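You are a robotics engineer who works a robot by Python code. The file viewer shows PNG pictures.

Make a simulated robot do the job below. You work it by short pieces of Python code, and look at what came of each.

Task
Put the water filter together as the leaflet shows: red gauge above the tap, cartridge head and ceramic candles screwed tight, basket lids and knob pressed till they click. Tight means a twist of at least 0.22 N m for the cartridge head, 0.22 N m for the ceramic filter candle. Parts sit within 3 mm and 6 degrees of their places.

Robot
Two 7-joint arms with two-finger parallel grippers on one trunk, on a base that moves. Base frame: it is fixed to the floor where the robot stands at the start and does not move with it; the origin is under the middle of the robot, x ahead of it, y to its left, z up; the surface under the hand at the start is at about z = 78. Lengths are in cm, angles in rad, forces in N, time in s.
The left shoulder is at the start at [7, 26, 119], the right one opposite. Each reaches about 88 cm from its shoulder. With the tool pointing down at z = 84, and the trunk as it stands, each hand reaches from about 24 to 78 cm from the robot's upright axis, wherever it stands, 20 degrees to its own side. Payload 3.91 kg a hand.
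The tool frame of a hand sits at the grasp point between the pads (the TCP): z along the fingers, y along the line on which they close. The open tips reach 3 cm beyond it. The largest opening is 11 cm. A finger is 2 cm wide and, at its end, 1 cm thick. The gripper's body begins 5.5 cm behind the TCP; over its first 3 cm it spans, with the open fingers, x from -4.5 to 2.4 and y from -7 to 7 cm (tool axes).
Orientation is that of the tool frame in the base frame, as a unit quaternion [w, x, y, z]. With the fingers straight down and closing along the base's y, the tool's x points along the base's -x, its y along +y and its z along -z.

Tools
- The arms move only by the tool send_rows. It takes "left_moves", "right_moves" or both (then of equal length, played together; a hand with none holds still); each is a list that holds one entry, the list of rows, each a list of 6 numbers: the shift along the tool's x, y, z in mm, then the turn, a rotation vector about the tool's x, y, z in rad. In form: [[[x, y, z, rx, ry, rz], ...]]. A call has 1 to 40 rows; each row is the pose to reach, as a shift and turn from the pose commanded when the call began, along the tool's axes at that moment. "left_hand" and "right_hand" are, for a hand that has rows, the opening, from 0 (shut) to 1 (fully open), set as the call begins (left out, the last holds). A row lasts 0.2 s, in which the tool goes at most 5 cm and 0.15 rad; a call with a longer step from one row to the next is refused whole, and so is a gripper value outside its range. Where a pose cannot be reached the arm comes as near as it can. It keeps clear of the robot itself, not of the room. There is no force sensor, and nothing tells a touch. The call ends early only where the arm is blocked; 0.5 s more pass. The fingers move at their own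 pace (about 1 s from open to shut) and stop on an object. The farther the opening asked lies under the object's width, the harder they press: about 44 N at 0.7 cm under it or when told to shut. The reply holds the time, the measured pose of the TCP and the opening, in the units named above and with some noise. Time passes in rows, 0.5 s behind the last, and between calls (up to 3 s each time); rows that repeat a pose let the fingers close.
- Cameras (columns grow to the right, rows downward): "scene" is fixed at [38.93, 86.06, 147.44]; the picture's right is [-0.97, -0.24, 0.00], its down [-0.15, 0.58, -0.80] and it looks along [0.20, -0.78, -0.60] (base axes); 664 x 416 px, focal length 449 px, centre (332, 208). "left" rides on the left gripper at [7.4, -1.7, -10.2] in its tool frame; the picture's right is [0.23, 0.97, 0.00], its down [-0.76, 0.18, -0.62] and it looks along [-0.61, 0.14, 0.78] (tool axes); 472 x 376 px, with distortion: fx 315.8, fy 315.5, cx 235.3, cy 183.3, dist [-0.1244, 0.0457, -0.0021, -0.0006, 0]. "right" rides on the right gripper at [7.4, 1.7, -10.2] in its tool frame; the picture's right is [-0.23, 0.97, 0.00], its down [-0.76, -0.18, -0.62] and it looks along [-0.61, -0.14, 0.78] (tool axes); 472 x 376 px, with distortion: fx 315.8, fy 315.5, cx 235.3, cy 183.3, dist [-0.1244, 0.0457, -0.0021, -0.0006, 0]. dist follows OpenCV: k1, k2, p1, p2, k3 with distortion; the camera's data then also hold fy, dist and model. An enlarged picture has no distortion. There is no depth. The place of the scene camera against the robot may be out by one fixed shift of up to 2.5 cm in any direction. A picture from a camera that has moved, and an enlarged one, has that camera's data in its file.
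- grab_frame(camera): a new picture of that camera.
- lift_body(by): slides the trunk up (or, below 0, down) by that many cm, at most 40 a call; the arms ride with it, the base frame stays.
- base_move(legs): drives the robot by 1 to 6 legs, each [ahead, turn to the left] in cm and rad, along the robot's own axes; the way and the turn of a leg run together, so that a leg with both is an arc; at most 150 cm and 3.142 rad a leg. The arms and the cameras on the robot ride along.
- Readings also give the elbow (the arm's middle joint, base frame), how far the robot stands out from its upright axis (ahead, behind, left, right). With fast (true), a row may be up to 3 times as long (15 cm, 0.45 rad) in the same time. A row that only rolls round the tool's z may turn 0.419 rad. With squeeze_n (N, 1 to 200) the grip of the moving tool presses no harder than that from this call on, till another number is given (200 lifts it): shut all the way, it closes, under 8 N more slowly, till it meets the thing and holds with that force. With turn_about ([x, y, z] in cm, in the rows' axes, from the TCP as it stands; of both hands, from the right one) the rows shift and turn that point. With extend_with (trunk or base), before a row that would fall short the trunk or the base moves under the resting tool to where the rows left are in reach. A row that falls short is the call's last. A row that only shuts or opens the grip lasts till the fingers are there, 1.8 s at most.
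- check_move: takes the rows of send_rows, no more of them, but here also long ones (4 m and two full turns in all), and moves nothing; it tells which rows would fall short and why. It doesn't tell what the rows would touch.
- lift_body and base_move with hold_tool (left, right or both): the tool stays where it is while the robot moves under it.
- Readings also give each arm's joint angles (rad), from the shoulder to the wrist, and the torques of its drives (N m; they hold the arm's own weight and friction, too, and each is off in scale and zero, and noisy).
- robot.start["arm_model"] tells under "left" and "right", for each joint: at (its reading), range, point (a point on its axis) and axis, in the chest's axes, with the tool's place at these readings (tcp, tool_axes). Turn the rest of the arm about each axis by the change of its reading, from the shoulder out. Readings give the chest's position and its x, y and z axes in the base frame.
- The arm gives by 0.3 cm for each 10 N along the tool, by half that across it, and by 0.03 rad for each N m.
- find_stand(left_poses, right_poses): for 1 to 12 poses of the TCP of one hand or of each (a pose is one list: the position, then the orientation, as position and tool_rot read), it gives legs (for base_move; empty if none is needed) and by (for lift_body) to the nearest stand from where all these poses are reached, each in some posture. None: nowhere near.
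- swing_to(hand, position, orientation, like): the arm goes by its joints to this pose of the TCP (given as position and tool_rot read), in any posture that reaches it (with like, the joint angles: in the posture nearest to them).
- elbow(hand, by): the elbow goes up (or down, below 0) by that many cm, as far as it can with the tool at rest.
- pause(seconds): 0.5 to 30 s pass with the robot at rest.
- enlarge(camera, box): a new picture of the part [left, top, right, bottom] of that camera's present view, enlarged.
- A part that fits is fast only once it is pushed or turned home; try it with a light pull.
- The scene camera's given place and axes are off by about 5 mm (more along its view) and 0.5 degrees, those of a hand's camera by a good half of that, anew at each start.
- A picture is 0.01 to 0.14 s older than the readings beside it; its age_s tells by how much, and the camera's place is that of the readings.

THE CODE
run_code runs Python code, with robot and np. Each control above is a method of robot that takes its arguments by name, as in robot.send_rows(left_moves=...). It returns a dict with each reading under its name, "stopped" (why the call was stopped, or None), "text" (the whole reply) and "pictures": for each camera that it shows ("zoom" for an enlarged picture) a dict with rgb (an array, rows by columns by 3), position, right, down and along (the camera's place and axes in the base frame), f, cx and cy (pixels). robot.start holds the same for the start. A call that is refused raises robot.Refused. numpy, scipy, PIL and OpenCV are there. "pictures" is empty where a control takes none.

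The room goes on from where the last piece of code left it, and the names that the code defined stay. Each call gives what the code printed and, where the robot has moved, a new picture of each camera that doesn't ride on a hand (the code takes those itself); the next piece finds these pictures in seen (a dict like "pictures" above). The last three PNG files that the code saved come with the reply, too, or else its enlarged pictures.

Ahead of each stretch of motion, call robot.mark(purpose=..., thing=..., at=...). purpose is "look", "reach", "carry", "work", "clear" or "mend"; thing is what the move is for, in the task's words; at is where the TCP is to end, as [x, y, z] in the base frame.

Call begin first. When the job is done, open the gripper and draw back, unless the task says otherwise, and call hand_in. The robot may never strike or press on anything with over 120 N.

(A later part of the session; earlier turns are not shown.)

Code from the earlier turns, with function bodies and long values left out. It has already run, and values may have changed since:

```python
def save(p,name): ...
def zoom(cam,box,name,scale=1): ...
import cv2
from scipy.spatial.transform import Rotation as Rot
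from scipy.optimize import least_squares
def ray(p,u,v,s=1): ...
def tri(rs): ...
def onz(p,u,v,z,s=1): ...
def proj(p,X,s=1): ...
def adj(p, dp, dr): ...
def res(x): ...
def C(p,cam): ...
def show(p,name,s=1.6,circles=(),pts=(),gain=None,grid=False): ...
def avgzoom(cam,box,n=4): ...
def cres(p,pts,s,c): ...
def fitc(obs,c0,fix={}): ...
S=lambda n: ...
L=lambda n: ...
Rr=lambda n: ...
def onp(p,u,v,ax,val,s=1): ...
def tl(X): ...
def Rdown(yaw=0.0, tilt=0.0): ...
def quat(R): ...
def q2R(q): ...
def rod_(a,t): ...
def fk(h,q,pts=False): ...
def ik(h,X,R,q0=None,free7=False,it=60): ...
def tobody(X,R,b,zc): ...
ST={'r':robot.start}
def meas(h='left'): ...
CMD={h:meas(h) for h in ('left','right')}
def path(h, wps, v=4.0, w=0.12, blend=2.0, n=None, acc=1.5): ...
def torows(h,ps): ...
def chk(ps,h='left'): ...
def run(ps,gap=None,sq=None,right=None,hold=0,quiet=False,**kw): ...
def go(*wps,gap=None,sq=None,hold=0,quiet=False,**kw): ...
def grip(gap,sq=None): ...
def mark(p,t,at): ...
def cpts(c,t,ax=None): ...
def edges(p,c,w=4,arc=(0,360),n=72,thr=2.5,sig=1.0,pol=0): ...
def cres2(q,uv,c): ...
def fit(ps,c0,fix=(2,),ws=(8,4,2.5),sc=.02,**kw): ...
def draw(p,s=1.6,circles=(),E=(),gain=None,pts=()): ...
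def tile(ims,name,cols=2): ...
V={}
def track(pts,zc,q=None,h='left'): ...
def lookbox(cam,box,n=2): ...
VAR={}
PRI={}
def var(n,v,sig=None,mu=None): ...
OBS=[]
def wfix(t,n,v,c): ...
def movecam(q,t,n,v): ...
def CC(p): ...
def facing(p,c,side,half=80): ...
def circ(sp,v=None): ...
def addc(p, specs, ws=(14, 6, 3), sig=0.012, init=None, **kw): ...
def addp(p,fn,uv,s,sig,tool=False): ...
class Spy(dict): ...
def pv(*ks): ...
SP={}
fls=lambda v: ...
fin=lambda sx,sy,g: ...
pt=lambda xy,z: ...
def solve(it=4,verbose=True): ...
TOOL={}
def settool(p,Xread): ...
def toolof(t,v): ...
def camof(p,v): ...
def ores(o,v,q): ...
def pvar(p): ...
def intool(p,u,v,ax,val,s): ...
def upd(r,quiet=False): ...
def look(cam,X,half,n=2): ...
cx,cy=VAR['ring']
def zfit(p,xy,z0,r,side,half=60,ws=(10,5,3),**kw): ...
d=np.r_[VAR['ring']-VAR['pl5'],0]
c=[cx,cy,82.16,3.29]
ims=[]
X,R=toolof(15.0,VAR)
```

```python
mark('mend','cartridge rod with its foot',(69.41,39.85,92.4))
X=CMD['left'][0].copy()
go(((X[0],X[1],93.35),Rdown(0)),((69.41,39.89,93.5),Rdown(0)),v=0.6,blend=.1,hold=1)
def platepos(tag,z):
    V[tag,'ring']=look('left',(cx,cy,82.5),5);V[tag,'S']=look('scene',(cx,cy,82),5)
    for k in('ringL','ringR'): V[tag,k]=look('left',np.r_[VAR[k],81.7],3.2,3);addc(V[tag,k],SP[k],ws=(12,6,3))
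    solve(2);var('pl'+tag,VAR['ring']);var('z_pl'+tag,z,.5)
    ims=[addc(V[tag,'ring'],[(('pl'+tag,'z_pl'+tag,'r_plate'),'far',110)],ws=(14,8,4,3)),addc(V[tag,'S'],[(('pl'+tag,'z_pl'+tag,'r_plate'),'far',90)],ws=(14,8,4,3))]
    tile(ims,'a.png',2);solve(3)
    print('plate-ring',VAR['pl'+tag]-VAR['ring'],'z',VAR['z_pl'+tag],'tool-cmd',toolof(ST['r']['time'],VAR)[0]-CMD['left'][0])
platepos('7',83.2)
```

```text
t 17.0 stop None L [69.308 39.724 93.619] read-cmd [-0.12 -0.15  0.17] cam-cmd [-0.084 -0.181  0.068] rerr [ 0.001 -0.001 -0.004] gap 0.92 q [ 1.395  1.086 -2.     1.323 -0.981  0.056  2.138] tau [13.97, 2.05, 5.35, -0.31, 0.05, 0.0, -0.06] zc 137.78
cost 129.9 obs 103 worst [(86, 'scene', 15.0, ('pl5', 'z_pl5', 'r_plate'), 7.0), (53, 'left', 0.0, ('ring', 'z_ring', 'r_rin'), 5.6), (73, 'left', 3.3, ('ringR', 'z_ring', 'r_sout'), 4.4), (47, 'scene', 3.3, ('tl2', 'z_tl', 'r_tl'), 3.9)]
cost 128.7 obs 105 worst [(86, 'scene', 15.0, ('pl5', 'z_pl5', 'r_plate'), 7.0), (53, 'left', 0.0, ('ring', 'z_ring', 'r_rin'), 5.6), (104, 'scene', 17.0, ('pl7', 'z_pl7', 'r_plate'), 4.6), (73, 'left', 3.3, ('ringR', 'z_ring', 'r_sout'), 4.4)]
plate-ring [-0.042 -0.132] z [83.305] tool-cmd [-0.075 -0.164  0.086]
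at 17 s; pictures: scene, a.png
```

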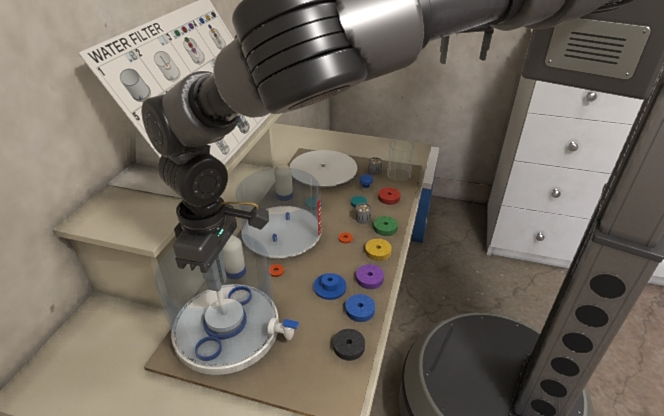

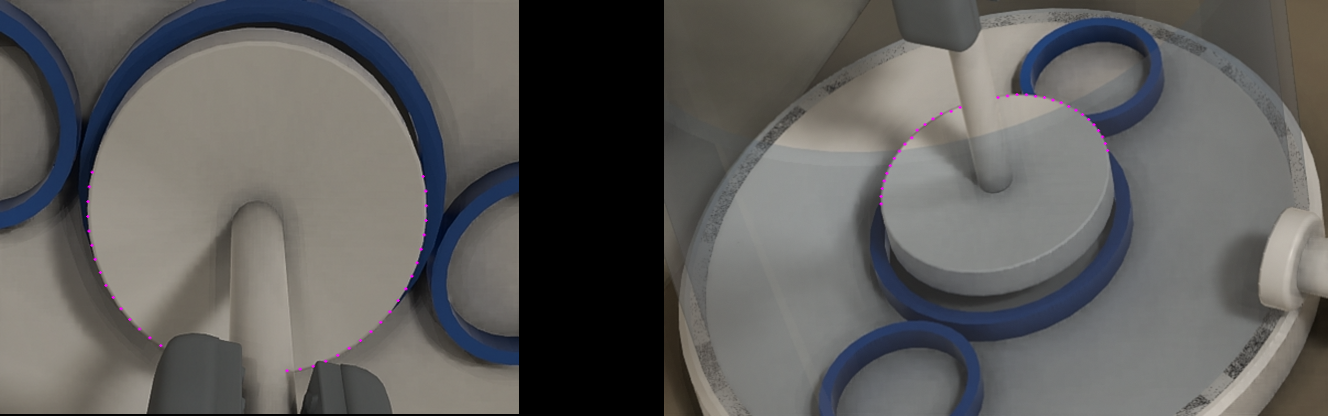

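```python
X=CMD['left'][0].copy()
go((X+[0.03,0.12,-0.2],Rdown(0)),hold=1)
platepos('8',83.1)
```

```text
t 17.5 stop None L [69.275 39.791 93.371] read-cmd [-0.17 -0.24  0.04] cam-cmd [-0.161 -0.199  0.102] rerr [ 0.002  0.002 -0.003] gap 0.92 q [ 1.388  1.082 -2.002  1.314 -0.976  0.059  2.135] tau [13.69, 3.16, 5.98, 0.26, 0.22, 0.12, 0.05] zc 137.78
cost 142.2 obs 109 worst [(86, 'scene', 15.0, ('pl5', 'z_pl5', 'r_plate'), 7.0), (53, 'left', 0.0, ('ring', 'z_ring', 'r_rin'), 5.6), (104, 'scene', 17.0, ('pl7', 'z_pl7', 'r_plate'), 4.6), (73, 'left', 3.3, ('ringR', 'z_ring', 'r_sout'), 4.5)]
cost 141.0 obs 111 worst [(86, 'scene', 15.0, ('pl5', 'z_pl5', 'r_plate'), 6.6), (53, 'left', 0.0, ('ring', 'z_ring', 'r_rin'), 5.6), (110, 'scene', 17.5, ('pl8', 'z_pl8', 'r_plate'), 4.6), (104, 'scene', 17.0, ('pl7', 'z_pl7', 'r_plate'), 4.5)]
plate-ring [-0.05  -0.006] z [83.075] tool-cmd [-0.098 -0.18   0.017]
at 18 s; pictures: scene, a.png
```

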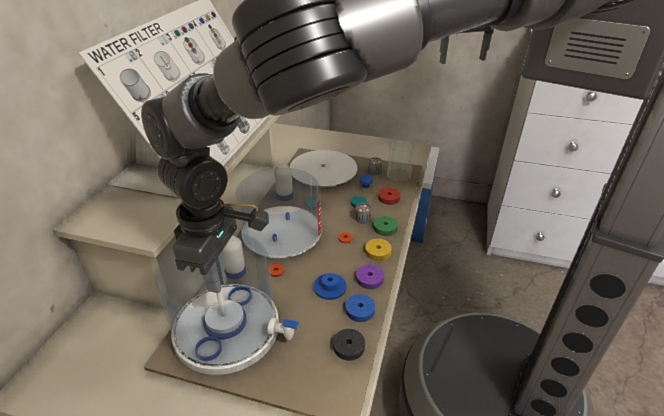

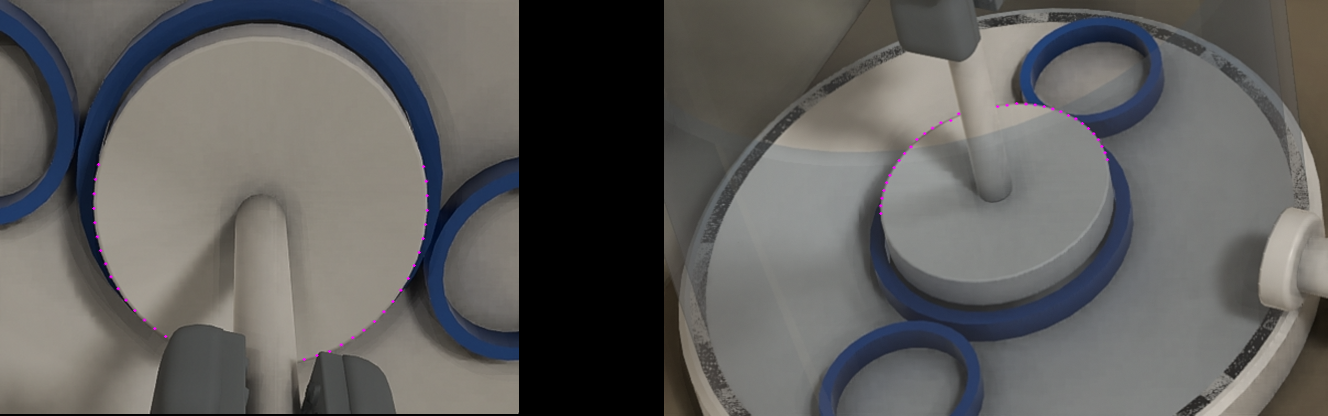

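```python
print(ST['r']['robot x, y, heading'],ST['r']['chest axes'])
mark('carry','cartridge rod with its foot',(69.4,39.85,92.4))
X=CMD['left'][0].copy()
go((X+[0.03,0,-1.05],Rdown(0)),v=0.35)
platepos('9',82.15)
```

```text
[8.31, -1.36, -0.297] [[0.9561, -0.2931, 0.0], [0.2931, 0.9561, -0.0001], [0.0, 0.0001, 1.0]]
t 18.6 stop None L [69.274 39.916 92.374] read-cmd [-0.23 -0.01  0.08] cam-cmd [-0.161 -0.179  0.169] rerr [-0.001 -0.001 -0.002] gap 0.92 q [ 1.363  1.073 -2.     1.293 -0.953  0.061  2.128] tau [12.74, 2.7, 5.72, -0.12, 0.0, 0.02, -0.02] zc 137.79
cost 151.2 obs 115 worst [(86, 'scene', 15.0, ('pl5', 'z_pl5', 'r_plate'), 6.6), (53, 'left', 0.0, ('ring', 'z_ring', 'r_rin'), 5.6), (110, 'scene', 17.5, ('pl8', 'z_pl8', 'r_plate'), 4.6), (73, 'left', 3.3, ('ringR', 'z_ring', 'r_sout'), 4.6)]
cost 148.1 obs 117 worst [(86, 'scene', 15.0, ('pl5', 'z_pl5', 'r_plate'), 6.2), (53, 'left', 0.0, ('ring', 'z_ring', 'r_rin'), 5.6), (110, 'scene', 17.5, ('pl8', 'z_pl8', 'r_plate'), 4.5), (73, 'left', 3.3, ('ringR', 'z_ring', 'r_sout'), 4.5)]
plate-ring [-0.052  0.053] z [82.226] tool-cmd [-0.168 -0.089  0.167]
at 19 s; pictures: scene, a.png
```

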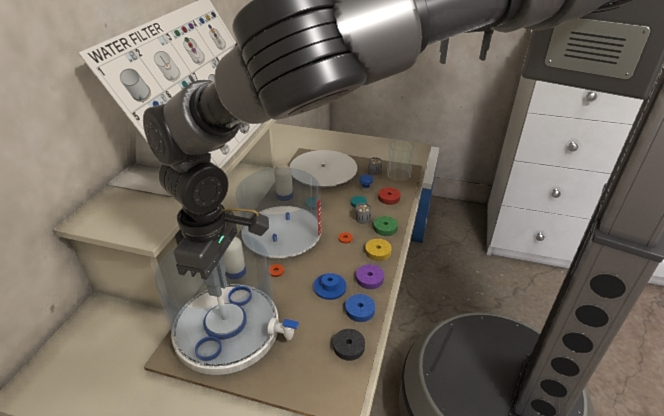

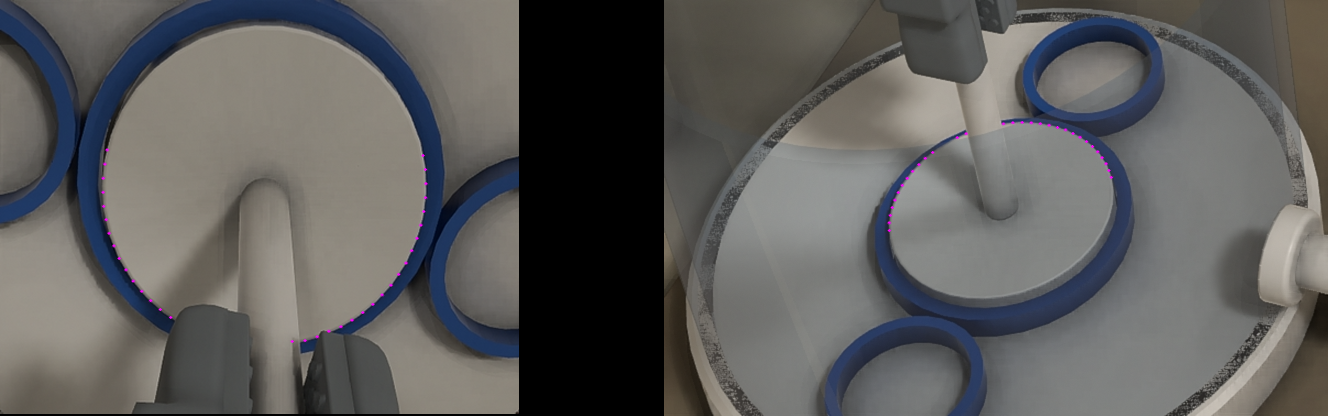

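```python
mark('work','cartridge rod with its foot',(69.35,39.9,92.3))
X=CMD['left'][0].copy()
go((X+[0.0,0,-0.5],Rdown(0)),v=0.35)
platepos('10',82.15)
```

```text
t 19.1 stop None L [69.264 39.933 92.357] read-cmd [-0.24 -0.05  0.57] cam-cmd [-0.173 -0.105  0.643] rerr [ 0.002 -0.002 -0.001] gap 0.92 q [ 1.36   1.07  -1.998  1.288 -0.953  0.063  2.128] tau [11.41, 1.6, 4.61, 0.15, 0.29, 0.15, -0.16] zc 137.97
cost 160.2 obs 121 worst [(86, 'scene', 15.0, ('pl5', 'z_pl5', 'r_plate'), 6.2), (53, 'left', 0.0, ('ring', 'z_ring', 'r_rin'), 5.6), (73, 'left', 3.3, ('ringR', 'z_ring', 'r_sout'), 4.6), (110, 'scene', 17.5, ('pl8', 'z_pl8', 'r_plate'), 4.5)]
cost 152.9 obs 123 worst [(86, 'scene', 15.0, ('pl5', 'z_pl5', 'r_plate'), 6.1), (53, 'left', 0.0, ('ring', 'z_ring', 'r_rin'), 5.6), (73, 'left', 3.3, ('ringR', 'z_ring', 'r_sout'), 4.6), (110, 'scene', 17.5, ('pl8', 'z_pl8', 'r_plate'), 4.5)]
plate-ring [-0.058  0.056] z [82.185] tool-cmd [-0.173 -0.114  0.646]
at 19 s; pictures: scene, a.png
```

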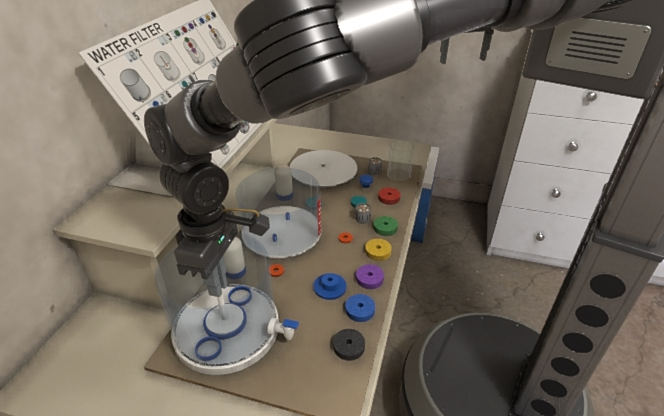

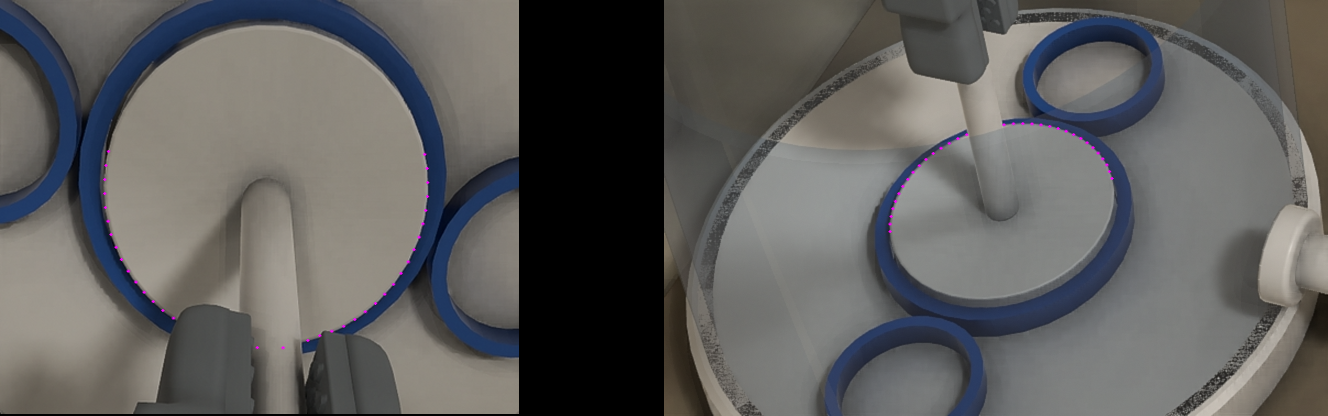

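```python
mark('clear','cartridge rod with its foot',(69.35,39.9,99.5))
X=CMD['left'][0].copy()
go((X+[0,0,0.6],Rdown(0)),gap=6.8,hold=2)
V['L11','rod']=look('left',(69.35,39.9,92.5),2);V['S11','rod']=look('scene',(69.35,39.9,90),4)
platepos('11',82.18)
c=np.r_[VAR['pl11'],92.78,.38]
tile([draw(V['L11','rod'],1.6,circles=[c]),draw(V['S11','rod'],1.4,pts=[c[:3]])],'b.png')
```

```text
t 20.1 stop None L [69.392 40.131 92.395] read-cmd [-0.07  0.09  0.04] cam-cmd [-0.087  0.152  0.05 ] rerr [ 0.001  0.002 -0.   ] gap 6.79 q [ 1.361  1.072 -1.997  1.29  -0.958  0.061  2.126] tau [14.44, 3.76, 6.14, 0.93, -0.09, 0.02, -0.01] zc 137.81
cost 170.6 obs 127 worst [(86, 'scene', 15.0, ('pl5', 'z_pl5', 'r_plate'), 6.1), (53, 'left', 0.0, ('ring', 'z_ring', 'r_rin'), 5.6), (73, 'left', 3.3, ('ringR', 'z_ring', 'r_sout'), 4.6), (110, 'scene', 17.5, ('pl8', 'z_pl8', 'r_plate'), 4.5)]
cost 163.2 obs 129 worst [(86, 'scene', 15.0, ('pl5', 'z_pl5', 'r_plate'), 6.0), (53, 'left', 0.0, ('ring', 'z_ring', 'r_rin'), 5.6), (73, 'left', 3.3, ('ringR', 'z_ring', 'r_sout'), 4.6), (110, 'scene', 17.5, ('pl8', 'z_pl8', 'r_plate'), 4.5)]
plate-ring [-0.056  0.062] z [82.193] tool-cmd [-0.097  0.013  0.051]
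at 20 s; pictures: scene, a.png, b.png
```

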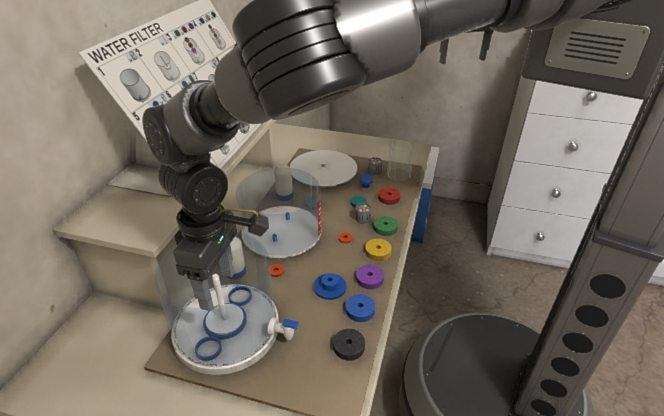

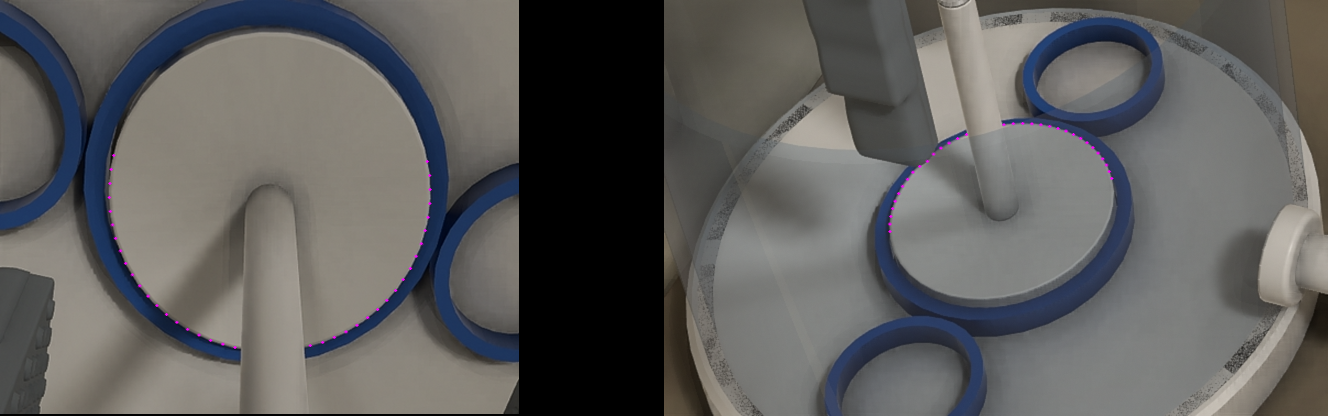

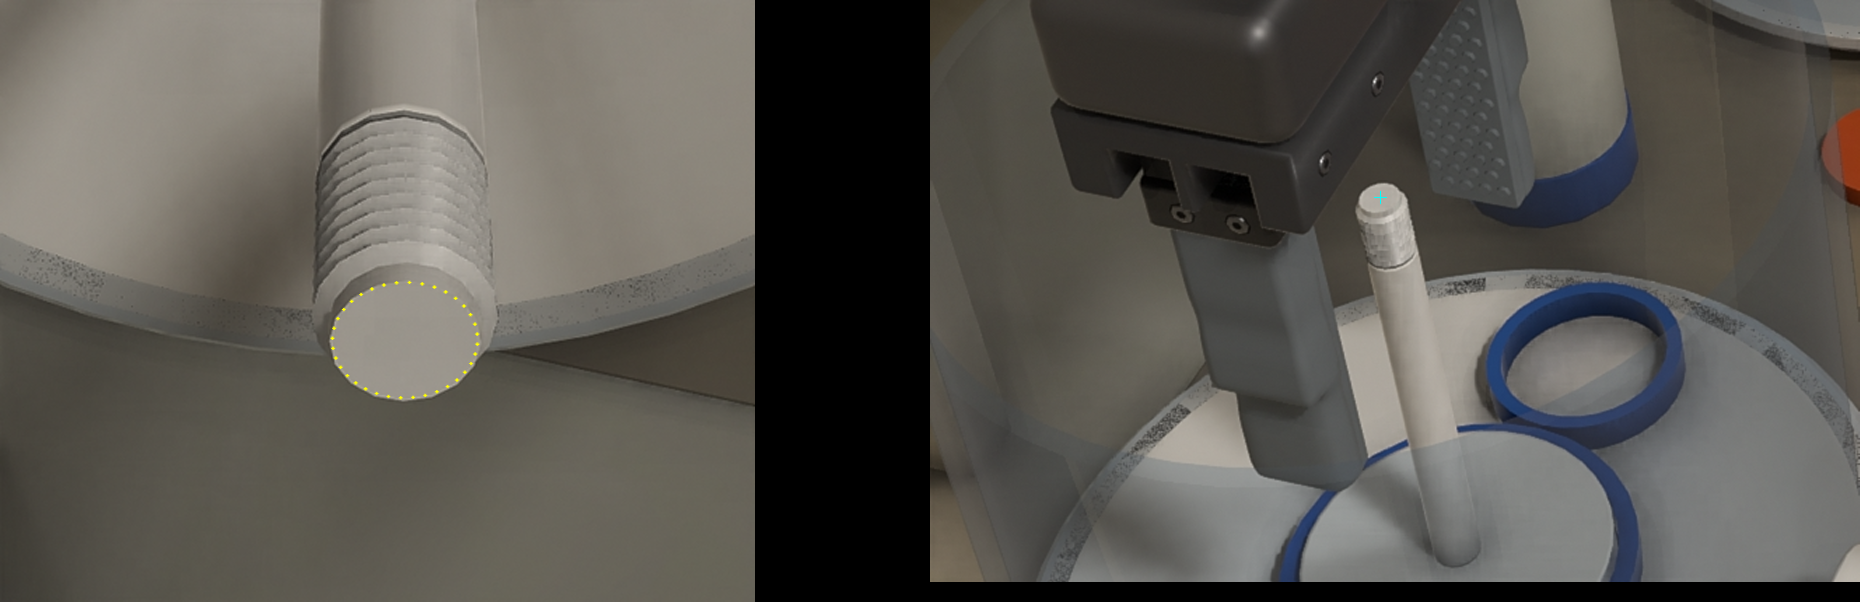

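```python
def tail(ps,X0=None,steps=(.55,.25,.08)):
    # gentle finish along the last direction
    Xe,Re=ps[-1];out=[p for p in ps[:-1] if np.linalg.norm(p[0]-Xe)>sum(steps)+.5 or Rot.from_matrix(p[1]@Re.T).magnitude()>.02]
    prev=out[-1][0] if out else CMD['left'][0];d=(prev-Xe);Ld=np.linalg.norm(d);d/=Ld;rem=sum(steps)
    if Ld>rem+2.2: out.append((Xe+d*(rem+(Ld-rem)*.4),Re))
    out.append((Xe+d*rem,Re))
    for s in steps: rem-=s;out.append((Xe+d*rem,Re))
    return out
def ok(ps):
    t=robot.check_move(left_moves=[torows('left',ps)])['text']
    if 'short' in t or 'every row' not in t: raise RuntimeError(t)
    return ps
def lsolve(n0,free,it=4):
    obs=OBS[n0:]
    def f(x):
        v=dict(VAR);i=0
        for k in free:v[k]=x[i:i+len(VAR[k])];i+=len(VAR[k])
        return np.concatenate([ores(o,v,camof(o[1],v)) for o in obs]+[(v[k]-PRI[k][0])/PRI[k][1] for k in free if k in PRI]),v
    s=least_squares(lambda x:f(x)[0],np.concatenate([VAR[k] for k in free]),loss='soft_l1',f_scale=1.0,x_scale='jac')
    VAR.update({k:np.array(f(s.x)[1][k]) for k in free});return round(2*s.cost,1)
var('z_rodin',92.78,.3);addp(V['L11','rod'],pt('pl11','z_rodin'),(405,341),1.6,.01);addp(V['S11','rod'],pt('pl11','z_rodin'),(1381-930,200),1.4,.02)
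X=CMD['left'][0];pu=VAR['purple']
ps=ok(tail(path('left',[((X[0],X[1],100),Rdown(-.05)),((57,30,99.5),Rdown(-.4)),((pu[0],pu[1],89),Rdown(-.6)),((pu[0],pu[1],82.3),Rdown(-.6))],blend=2.5,v=4)))
mark('reach','purple filter disc',(pu[0],pu[1],82.3))
run(ps)
V['L12','d']=look('left',np.r_[pu,80.43],4)
tile([draw(V['L12','d'],1.6,circles=[circ(s[0]) for s in SP['purple']])],'a.png')
```

```text
t 23.7 stop None L [46.397 21.102 82.338] read-cmd [-0.01  -0.047  0.02 ] cam-cmd [-0.176 -0.063  0.057] rerr [ 0.002 -0.    -0.004] gap 6.79 q [ 1.038  0.846 -2.087  1.944 -0.771 -0.63   2.19 ] tau [11.17, 3.74, 3.32, 3.17, 0.18, -0.13, -0.19] zc 138.0
at 24 s; pictures: scene, a.png
```

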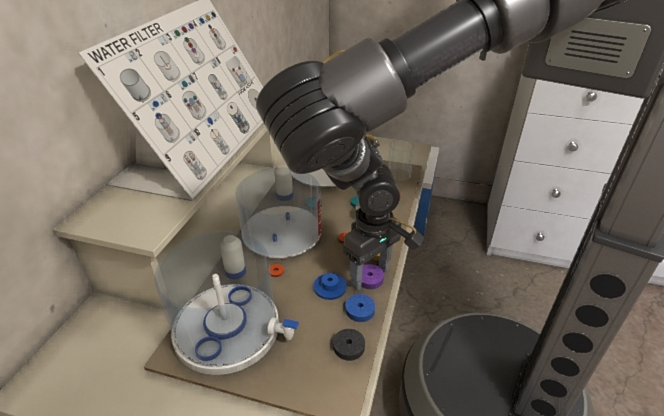

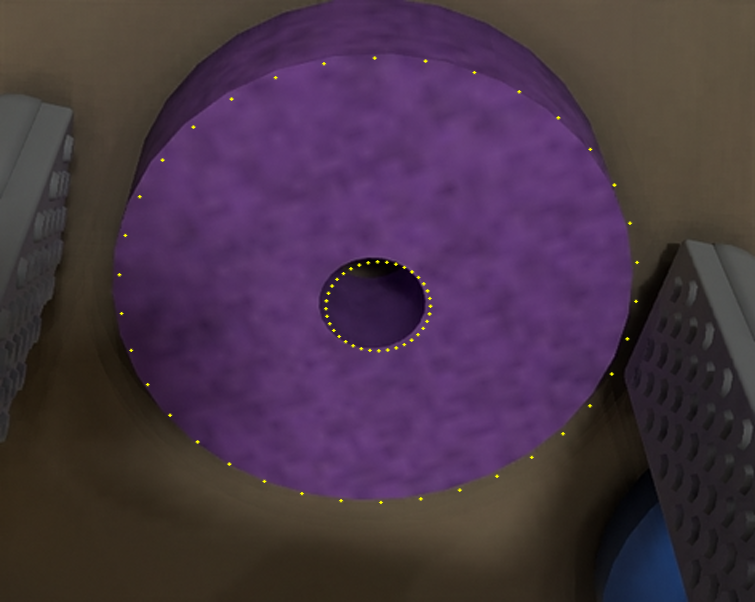

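```python
addc(V['L12','d'],SP['purple'],ws=(10,5,3));solve(3);pv('cal_left','z_disc','pl11','z_rodin')
grip(0,sq=20)
YT=-.75;ROD=np.r_[VAR['pl11'],VAR['z_rodin']]
def carry_disc(name,hz=0.7,via=None):
    X,R=CMD['left'];yaw=np.arctan2(-R[1,0],-R[0,0]);off=X[2]-78.94
    H=np.r_[ROD[:2]+BIAS,ROD[2]+hz+off];d=H[:2]-X[:2];Ld=np.linalg.norm(d);d/=Ld
    w=[((X[0],X[1],X[2]+6),R)]+([(np.r_[H[:2]-d*15,100.2],Rdown((yaw+YT)/2))] if via is None else [(a,Rdown(YT)) for a in via])+[(np.r_[H[:2],100.4],Rdown(YT)),(H,Rdown(YT))]
    ps=ok(tail(path('left',w,blend=2.0,v=4)))
    mark('carry',name,H-[0,0,6]);run(ps)
BIAS=np.array([.1,.05])
carry_disc('purple filter disc')
def hover_disc(tag,zb):
    n0=len(OBS);t=ST['r']['time']
    pd=look('left',np.r_[ROD[:2],zb+1.5],4);ps_=look('scene',np.r_[ROD[:2],zb],4);pf=look('left',np.r_[ROD[:2],82.5],9,3)
    V[tag,'d']=pd;V[tag,'s']=ps_;V[tag,'f']=pf
    return pd,ps_,pf
pd,ps_,pf=hover_disc('H1',ROD[2]+.7)
c=np.r_[ROD[:2],ROD[2]+2.2]
tile([draw(pd,1.3,circles=[np.r_[c,.564],np.r_[c,2.778]]),draw(ps_,1.2,circles=[np.r_[c,.564],np.r_[c,2.778]],pts=[ROD]),draw(pf,1.3,circles=[circ(SP[k][0][0]) for k in('ring','ringL','ringR')])],'a.png')
```

```text
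cost 172.4 obs 133 worst [(86, 'scene', 15.0, ('pl5', 'z_pl5', 'r_plate'), 5.9), (53, 'left', 0.0, ('ring', 'z_ring', 'r_rin'), 5.6), (73, 'left', 3.3, ('ringR', 'z_ring', 'r_sout'), 4.6), (110, 'scene', 17.5, ('pl8', 'z_pl8', 'r_plate'), 4.5)]
cal_left [-0.2488, -0.0291, -0.0054, -0.0063, 0.0027, 0.0008] +- [0.011, 0.032, 0.05, 0.001, 0.001, 0.001]
z_disc [80.395] +- [0.076]
pl11 [69.32, 39.921] +- [0.032, 0.023]
z_rodin [92.74] +- [0.057]
t 25.3 stop None L [46.359 21.041 82.307] read-cmd [-0.12  -0.117  0.01 ] cam-cmd [-0.141 -0.114  0.004] rerr [ 0.002  0.    -0.004] gap 5.53 q [ 1.038  0.845 -2.086  1.943 -0.771 -0.628  2.189] tau [11.48, 4.13, 3.01, 3.36, 0.11, 0.03, -0.05] zc 138.0
t 28.9 stop None L [69.468 40.009 96.953] read-cmd [0.08  0.059 0.11 ] cam-cmd [0.017 0.017 0.195] rerr [-0.002 -0.005  0.002] gap 5.48 q [ 1.473  1.124 -2.005  1.379 -1.044  0.054  1.398] tau [14.98, 1.59, 6.3, 0.2, 0.04, -0.15, -0.08] zc 138.08
at 29 s; pictures: scene, a.png
```

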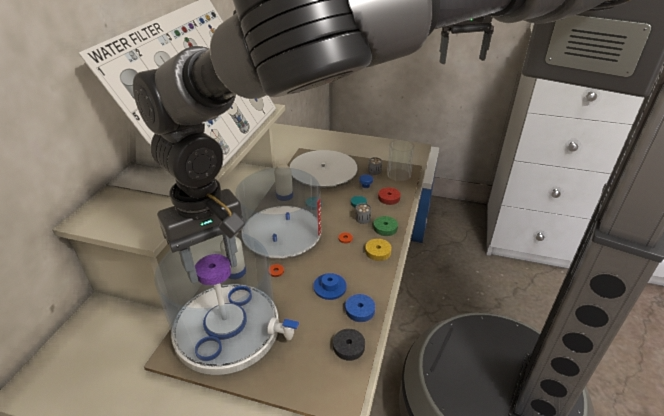

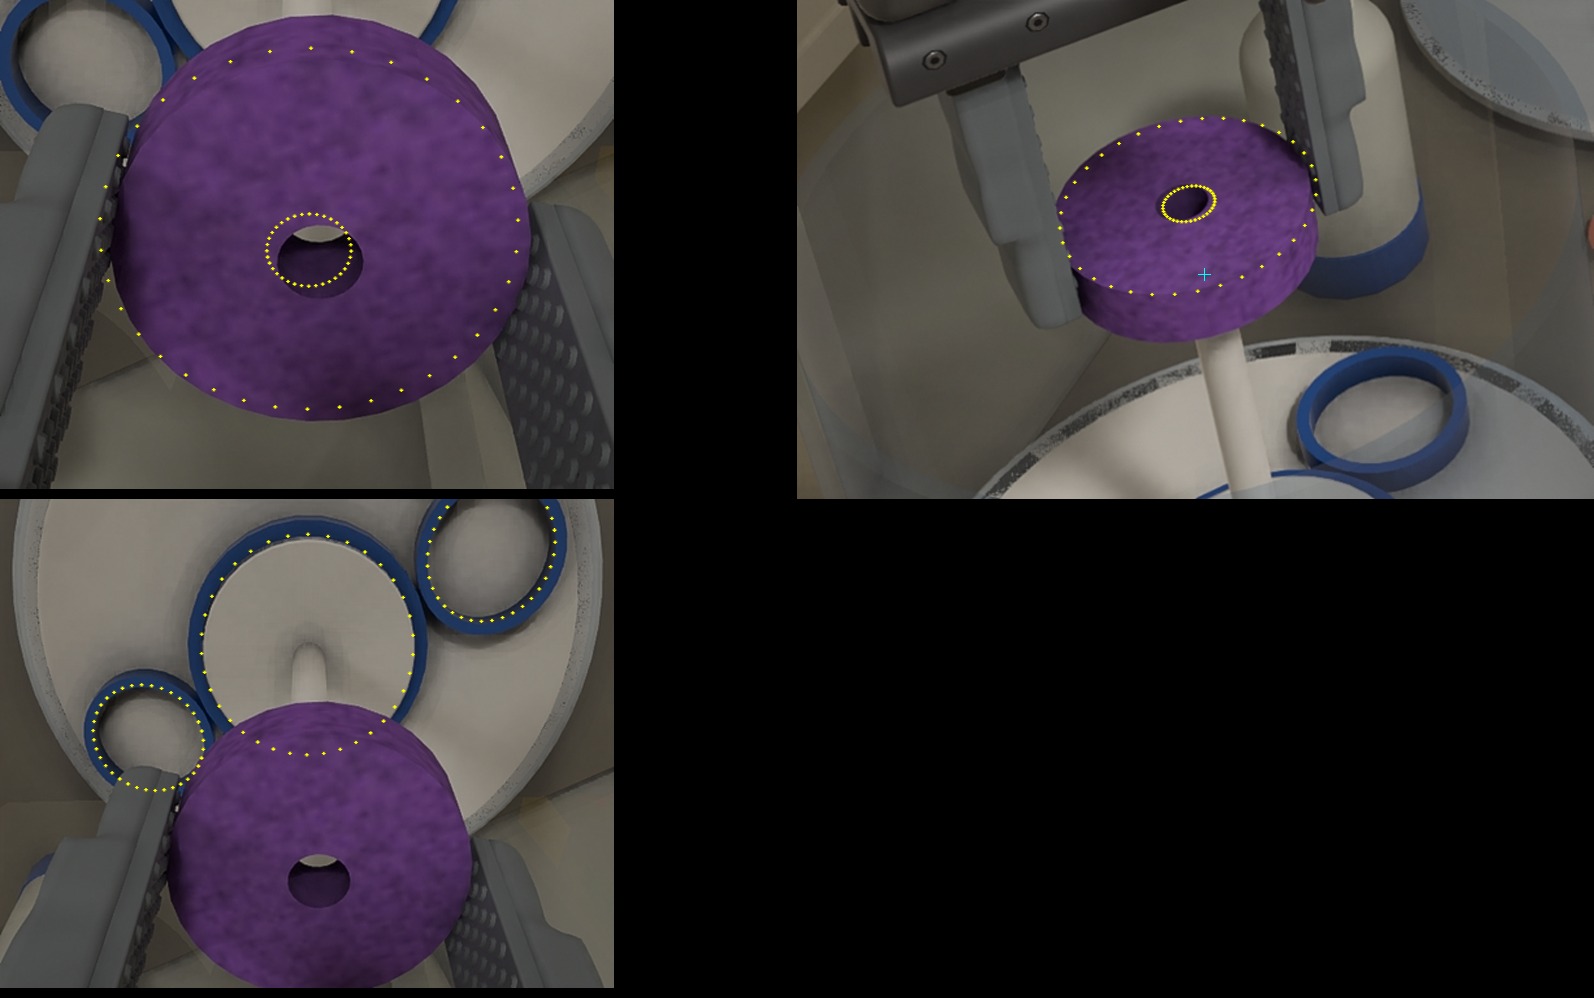

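```python
def locate_tool(tag,ims,rings=('ringL','ringR')):
    n0=len(OBS)
    for k in rings:
        V[tag,k]=look('left',np.r_[VAR[k],81.7],3.2,2);ims.append(addc(V[tag,k],SP[k],ws=(10,5,3)))
    return n0
def measure_disc(tag,zt,show_=True):
    t=ST['r']['time'];ims=[];n0=locate_tool(tag,ims);nk='n_left_%s'%t
    lsolve(n0,[nk]);X,R=toolof(t,VAR);c=X+R@[0,0,zt]
    pd=look('left',c,4);ps_=look('scene',c,4);V[tag,'d']=pd;V[tag,'s']=ps_
    var('h'+tag,c[:2]);var('zh'+tag,c[2],.3);sp=[(('h'+tag,'zh'+tag,'r_hole'),'all'),(('h'+tag,'zh'+tag,'r_disc'),'far',55)]
    ims.append(addc(pd,sp,ws=(16,8,4,3)));lsolve(n0,[nk,'h'+tag]);ims.append(addc(ps_,sp,ws=(6,3)))
    cost=lsolve(n0,[nk,'h'+tag,'zh'+tag]);X,R=toolof(t,VAR);Hh=np.r_[VAR['h'+tag],VAR['zh'+tag]]
    Hb=Hh+R[:,2]*1.5
    print('cost',cost,'hole bottom - rod top',Hb-ROD,'in tool',R.T@(Hh-X),'tool-cmd',X-CMD['left'][0])
    if show_: tile([i[:414,:664] for i in ims],'a.png',2)
    return Hb-ROD
e=measure_disc('H1',1.9)
solve(3);pv('cal_left','pl11','z_rodin','hH1','zhH1')
```

```text
cost 10.8 hole bottom - rod top [0.102 0.1   0.815] in tool [ 0.004 -0.002  1.854] tool-cmd [-0.009  0.057  0.108]
cost 180.6 obs 141 worst [(86, 'scene', 15.0, ('pl5', 'z_pl5', 'r_plate'), 5.9), (53, 'left', 0.0, ('ring', 'z_ring', 'r_rin'), 5.6), (73, 'left', 3.3, ('ringR', 'z_ring', 'r_sout'), 4.6), (110, 'scene', 17.5, ('pl8', 'z_pl8', 'r_plate'), 4.5)]
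cal_left [-0.2468, -0.0272, -0.0039, -0.0062, 0.0024, 0.0008] +- [0.01, 0.031, 0.049, 0.001, 0.001, 0.001]
pl11 [69.326, 39.918] +- [0.03, 0.022]
z_rodin [92.743] +- [0.056]
hH1 [69.421, 40.02] +- [0.034, 0.03]
zhH1 [95.055] +- [0.06]
at 29 s; pictures: a.png
```

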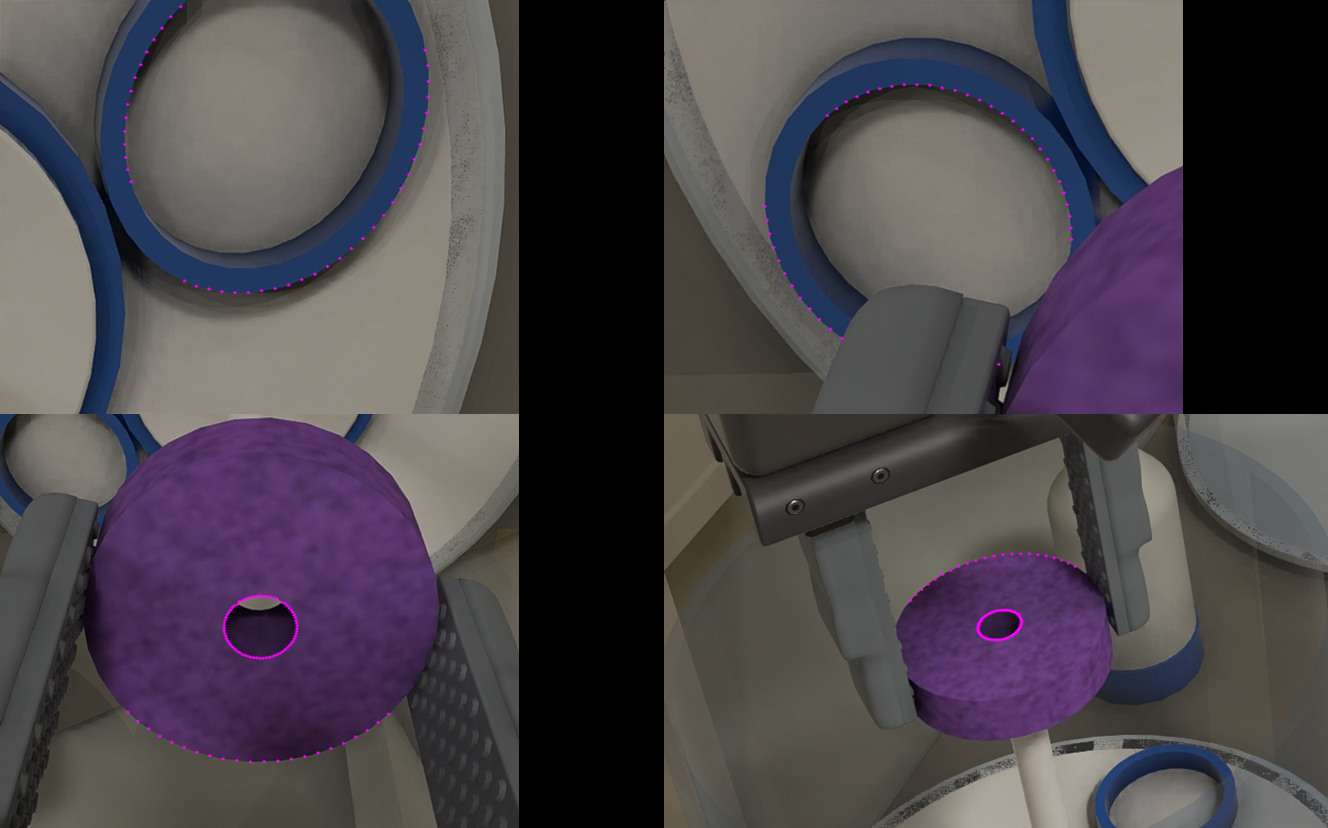

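```python
def thread(e,depth=0.6):
    X,R=CMD['left'];a=X+[-e[0],-e[1],-max(e[2]-.45,0)];b_=X+[-e[0],-e[1],-e[2]-depth]
    n=3;ps=[(a,R)]+[(a+(b_-a)*(i+1)/n,R) for i in range(n)]
    r=run(ps);return TOOL[r['time']][0]-CMD['left'][0]
print(thread(e))
e2=measure_disc('H1b',1.86)
```

```text
t 30.1 stop None L [69.284 39.742 95.539] read-cmd [-0.108 -0.091  0.124] cam-cmd [ 0.04  -0.168  0.182] rerr [-0.002 -0.006  0.003] gap 5.48 q [ 1.435  1.112 -2.004  1.367 -1.009  0.047  1.401] tau [12.98, 2.86, 6.31, 1.06, 0.22, 0.05, -0.16] zc 138.08
[-0.034 -0.129  0.153]
cost 19.3 hole bottom - rod top [-0.102 -0.135 -0.661] in tool [-0.016  0.003  1.883] tool-cmd [-0.131 -0.07   0.077]
at 30 s; pictures: scene, a.png
```

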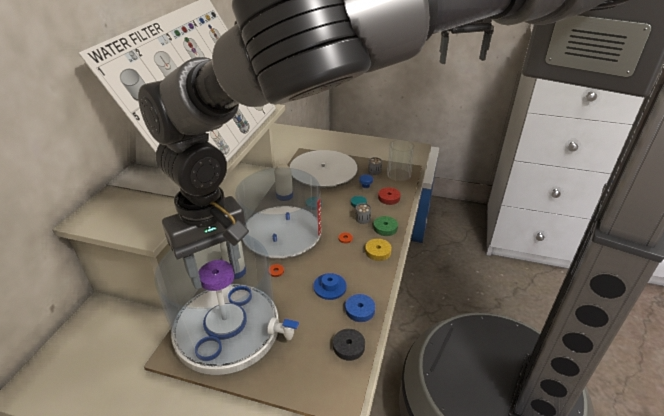

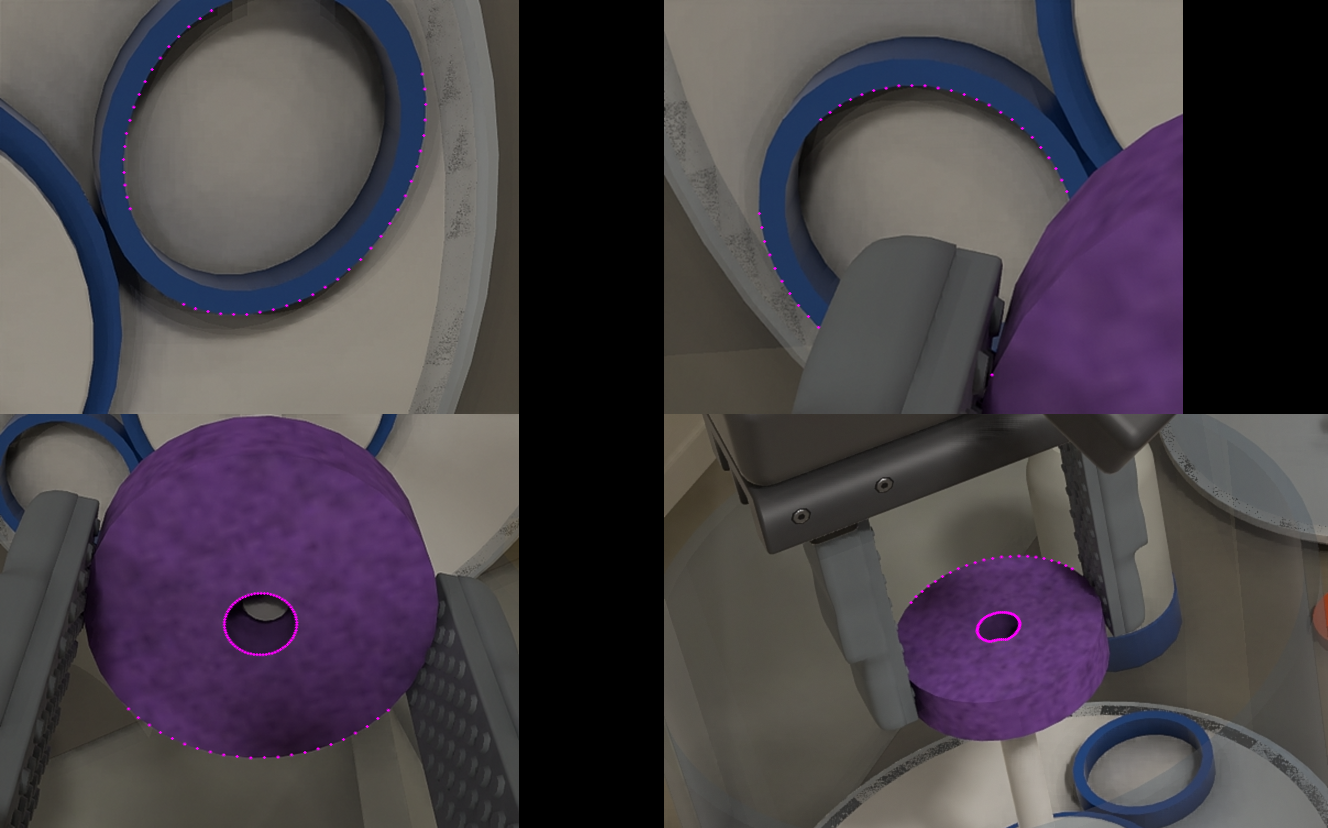

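```python
M=np.array([-.08,-.04])
def lower_release(name,zb,off=3.37):
    R=CMD['left'][1];z=max(87.75,zb+off-.05)
    go((np.r_[ROD[:2]-M,z],R),v=2.5,acc=1.0)
    t=ST['r']['time'];print('z err',TOOL[t][0][2]-z)
    if TOOL[t][0][2]-z>.6: raise RuntimeError('blocked')
    mark('clear',name,np.r_[ROD[:2],99.5])
    grip(6.8)
    pd=look('left',np.r_[ROD[:2],zb+3],6);ps_=look('scene',np.r_[ROD[:2],zb+2],5);c=np.r_[ROD[:2],zb+1.5,2.778]
    tile([draw(pd,1.3,circles=[c],pts=[ROD]),draw(ps_,1.2,circles=[c],pts=[ROD])],'a.png');V[name,'in']=pd;V[name,'ins']=ps_
lower_release('purple filter disc',82.18)
```

```text
t 31.7 stop None L [69.255 39.953 87.87 ] read-cmd [-0.21  -0.021  0.04 ] cam-cmd [-0.08   0.006  0.199] rerr [-0.004 -0.005  0.002] gap 5.48 q [ 1.271  1.007 -2.051  1.192 -0.819  0.098  1.384] tau [14.46, 4.09, 4.54, -0.5, 0.03, -0.03, -0.02] zc 137.97
z err 0.11960564717340105
t 32.5 stop None L [69.195 39.893 87.836] read-cmd [-0.26  -0.051  0.06 ] cam-cmd [-0.15  -0.086  0.113] rerr [ 0.005 -0.004  0.003] gap 6.79 q [ 1.271  1.004 -2.053  1.192 -0.826  0.091  1.389] tau [14.76, 4.01, 5.06, -0.11, 0.05, 0.0, -0.07] zc 138.08
at 33 s; pictures: scene, a.png
```

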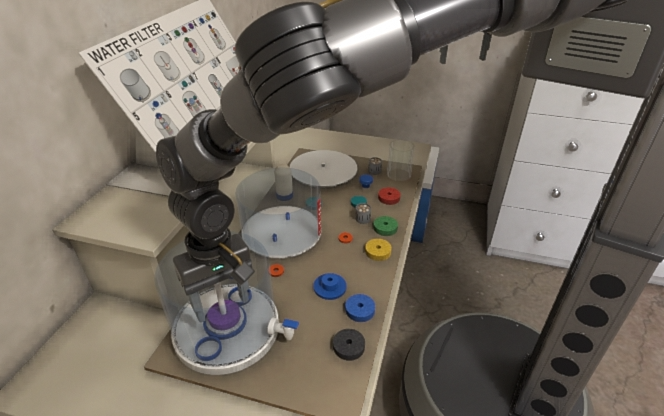

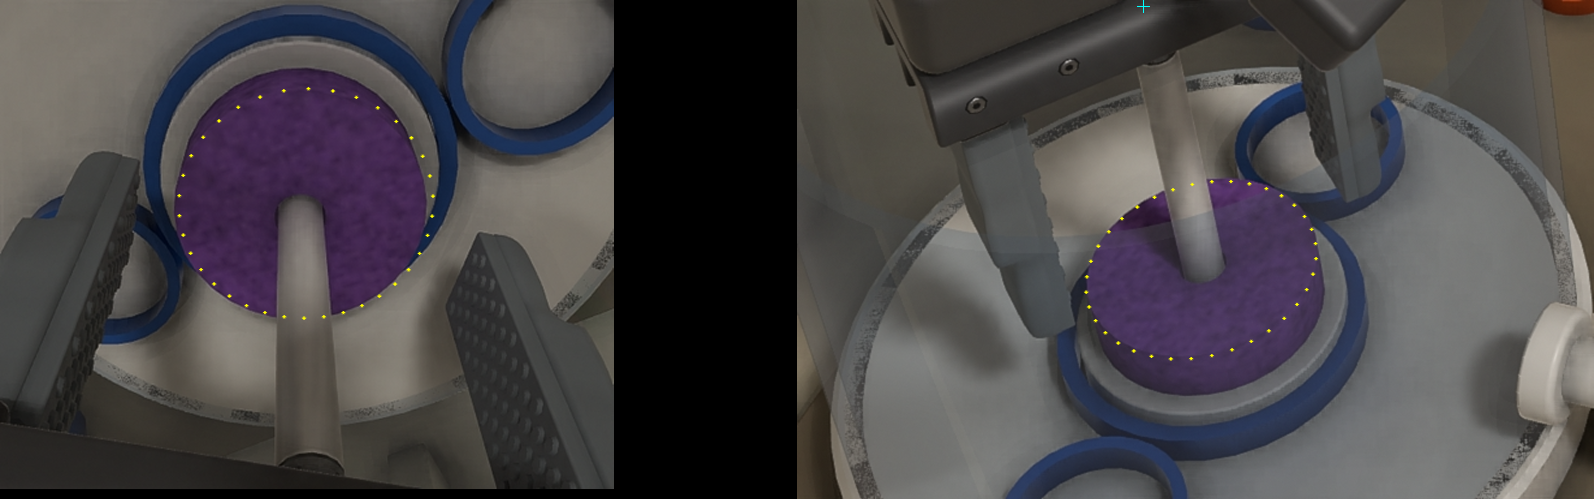

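```python
def rod_scene(tag):
    global ROD
    p=look('scene',ROD,4,3);V[tag,'rodtop']=p
    c,E,st=fit(p,np.r_[ROD,.385],fix=(2,3),ws=(5,3),arc=facing(p,ROD,'far',75),pol=-1)
    print('rod top',c[:2]-VAR['pl11'],st);return draw(p,1,E=E)[130:290,230:430],c
def fetch_disc(k,yaw,via):
    X,R=CMD['left'];c=VAR[k]-M
    ps=ok(tail(path('left',[((X[0],X[1],100),R)]+[(a,Rdown((yaw+YT)/2)) for a in via]+[((c[0],c[1],88.5),Rdown(yaw)),((c[0],c[1],82.27),Rdown(yaw))],blend=2.0,v=4)))
    mark('reach',k+' filter disc',(c[0],c[1],82.3));run(ps)
    p=look('left',np.r_[VAR[k],80.4],4);V[k,'pick']=p;n0=len(OBS)
    im=addc(p,SP[k],ws=(14,8,4,3));nk='n_left_%s'%ST['r']['time'];lsolve(n0,[nk]);X,R=toolof(ST['r']['time'],VAR)
    print('disc in tool',R.T@(np.r_[VAR[k],VAR['z_disc']]-X))
    im2,c=rod_scene(k);tile([im,cv2.resize(im2,None,fx=2.5,fy=2.5)],'b.png');return c
c=fetch_disc('red',-.9,[(60,22,100),(50.5,0,96)])
```

```text
t 37.8 stop None L [46.838 -8.015 82.401] read-cmd [ 0.029 -0.116  0.17 ] cam-cmd [-0.135 -0.046  0.092] rerr [-0.001 -0.005  0.005] gap 6.79 q [ 1.124  0.056 -2.04   1.487 -1.04  -0.408  2.4  ] tau [15.84, -2.49, 5.64, 2.76, -0.1, -0.06, 0.06] zc 138.08
disc in tool [ 0.043 -0.172  1.934]
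rod top [ 0.005 -0.089] (30, 0.003)
at 38 s; pictures: scene, b.png
```

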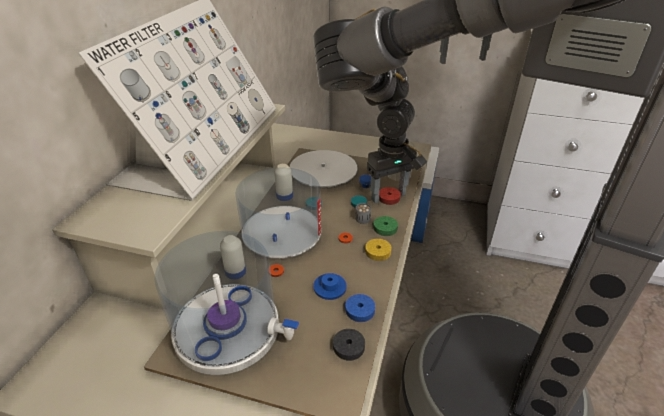

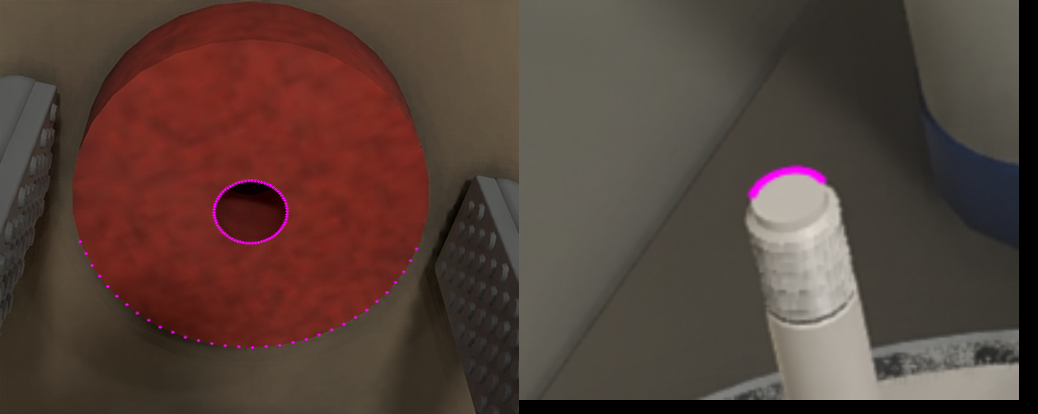

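```python
c0,E,st=fit(V['S11','rod'],np.r_[ROD,.385],fix=(2,3),ws=(5,3),arc=facing(V['S11','rod'],ROD,'far',75),pol=-1);RB=c0[:2]-VAR['pl11'];print('bias',RB)
ROD[:2]=c[:2]-RB;print(ROD)
V['L13','all']=lookbox('left',[1,1,471,375],3)
grip(0,sq=20)
BIAS=-M
carry_disc('red filter disc',via=[(50.5,0,96.5),(60,22,100.4)])
e=measure_disc('H2',1.9)
```

```text
bias [ 0.034 -0.036]
[69.297 39.865 92.74 ]
t 39.2 stop None L [46.724 -7.92  82.273] read-cmd [-0.161  0.064 -0.03 ] cam-cmd [-0.173 -0.035  0.035] rerr [-0.001 -0.004  0.003] gap 5.46 q [ 1.122  0.056 -2.04   1.485 -1.042 -0.41   2.398] tau [17.02, -2.24, 5.21, 2.75, 0.19, -0.07, -0.01] zc 138.08
t 43.9 stop None L [69.246 39.881 96.777] read-cmd [-0.157  0.065 -0.04 ] cam-cmd [-0.105 -0.112  0.053] rerr [ 0.004 -0.003 -0.003] gap 5.46 q [ 1.484  1.122 -2.025  1.393 -1.038  0.049  1.408] tau [14.47, 1.31, 6.04, 0.28, 0.19, 0.12, -0.15] zc 138.11
cost 12.7 hole bottom - rod top [-0.19   0.068  0.696] in tool [0.077 0.007 1.884] tool-cmd [-0.227 -0.045  0.05 ]
at 44 s; pictures: scene, a.png
```

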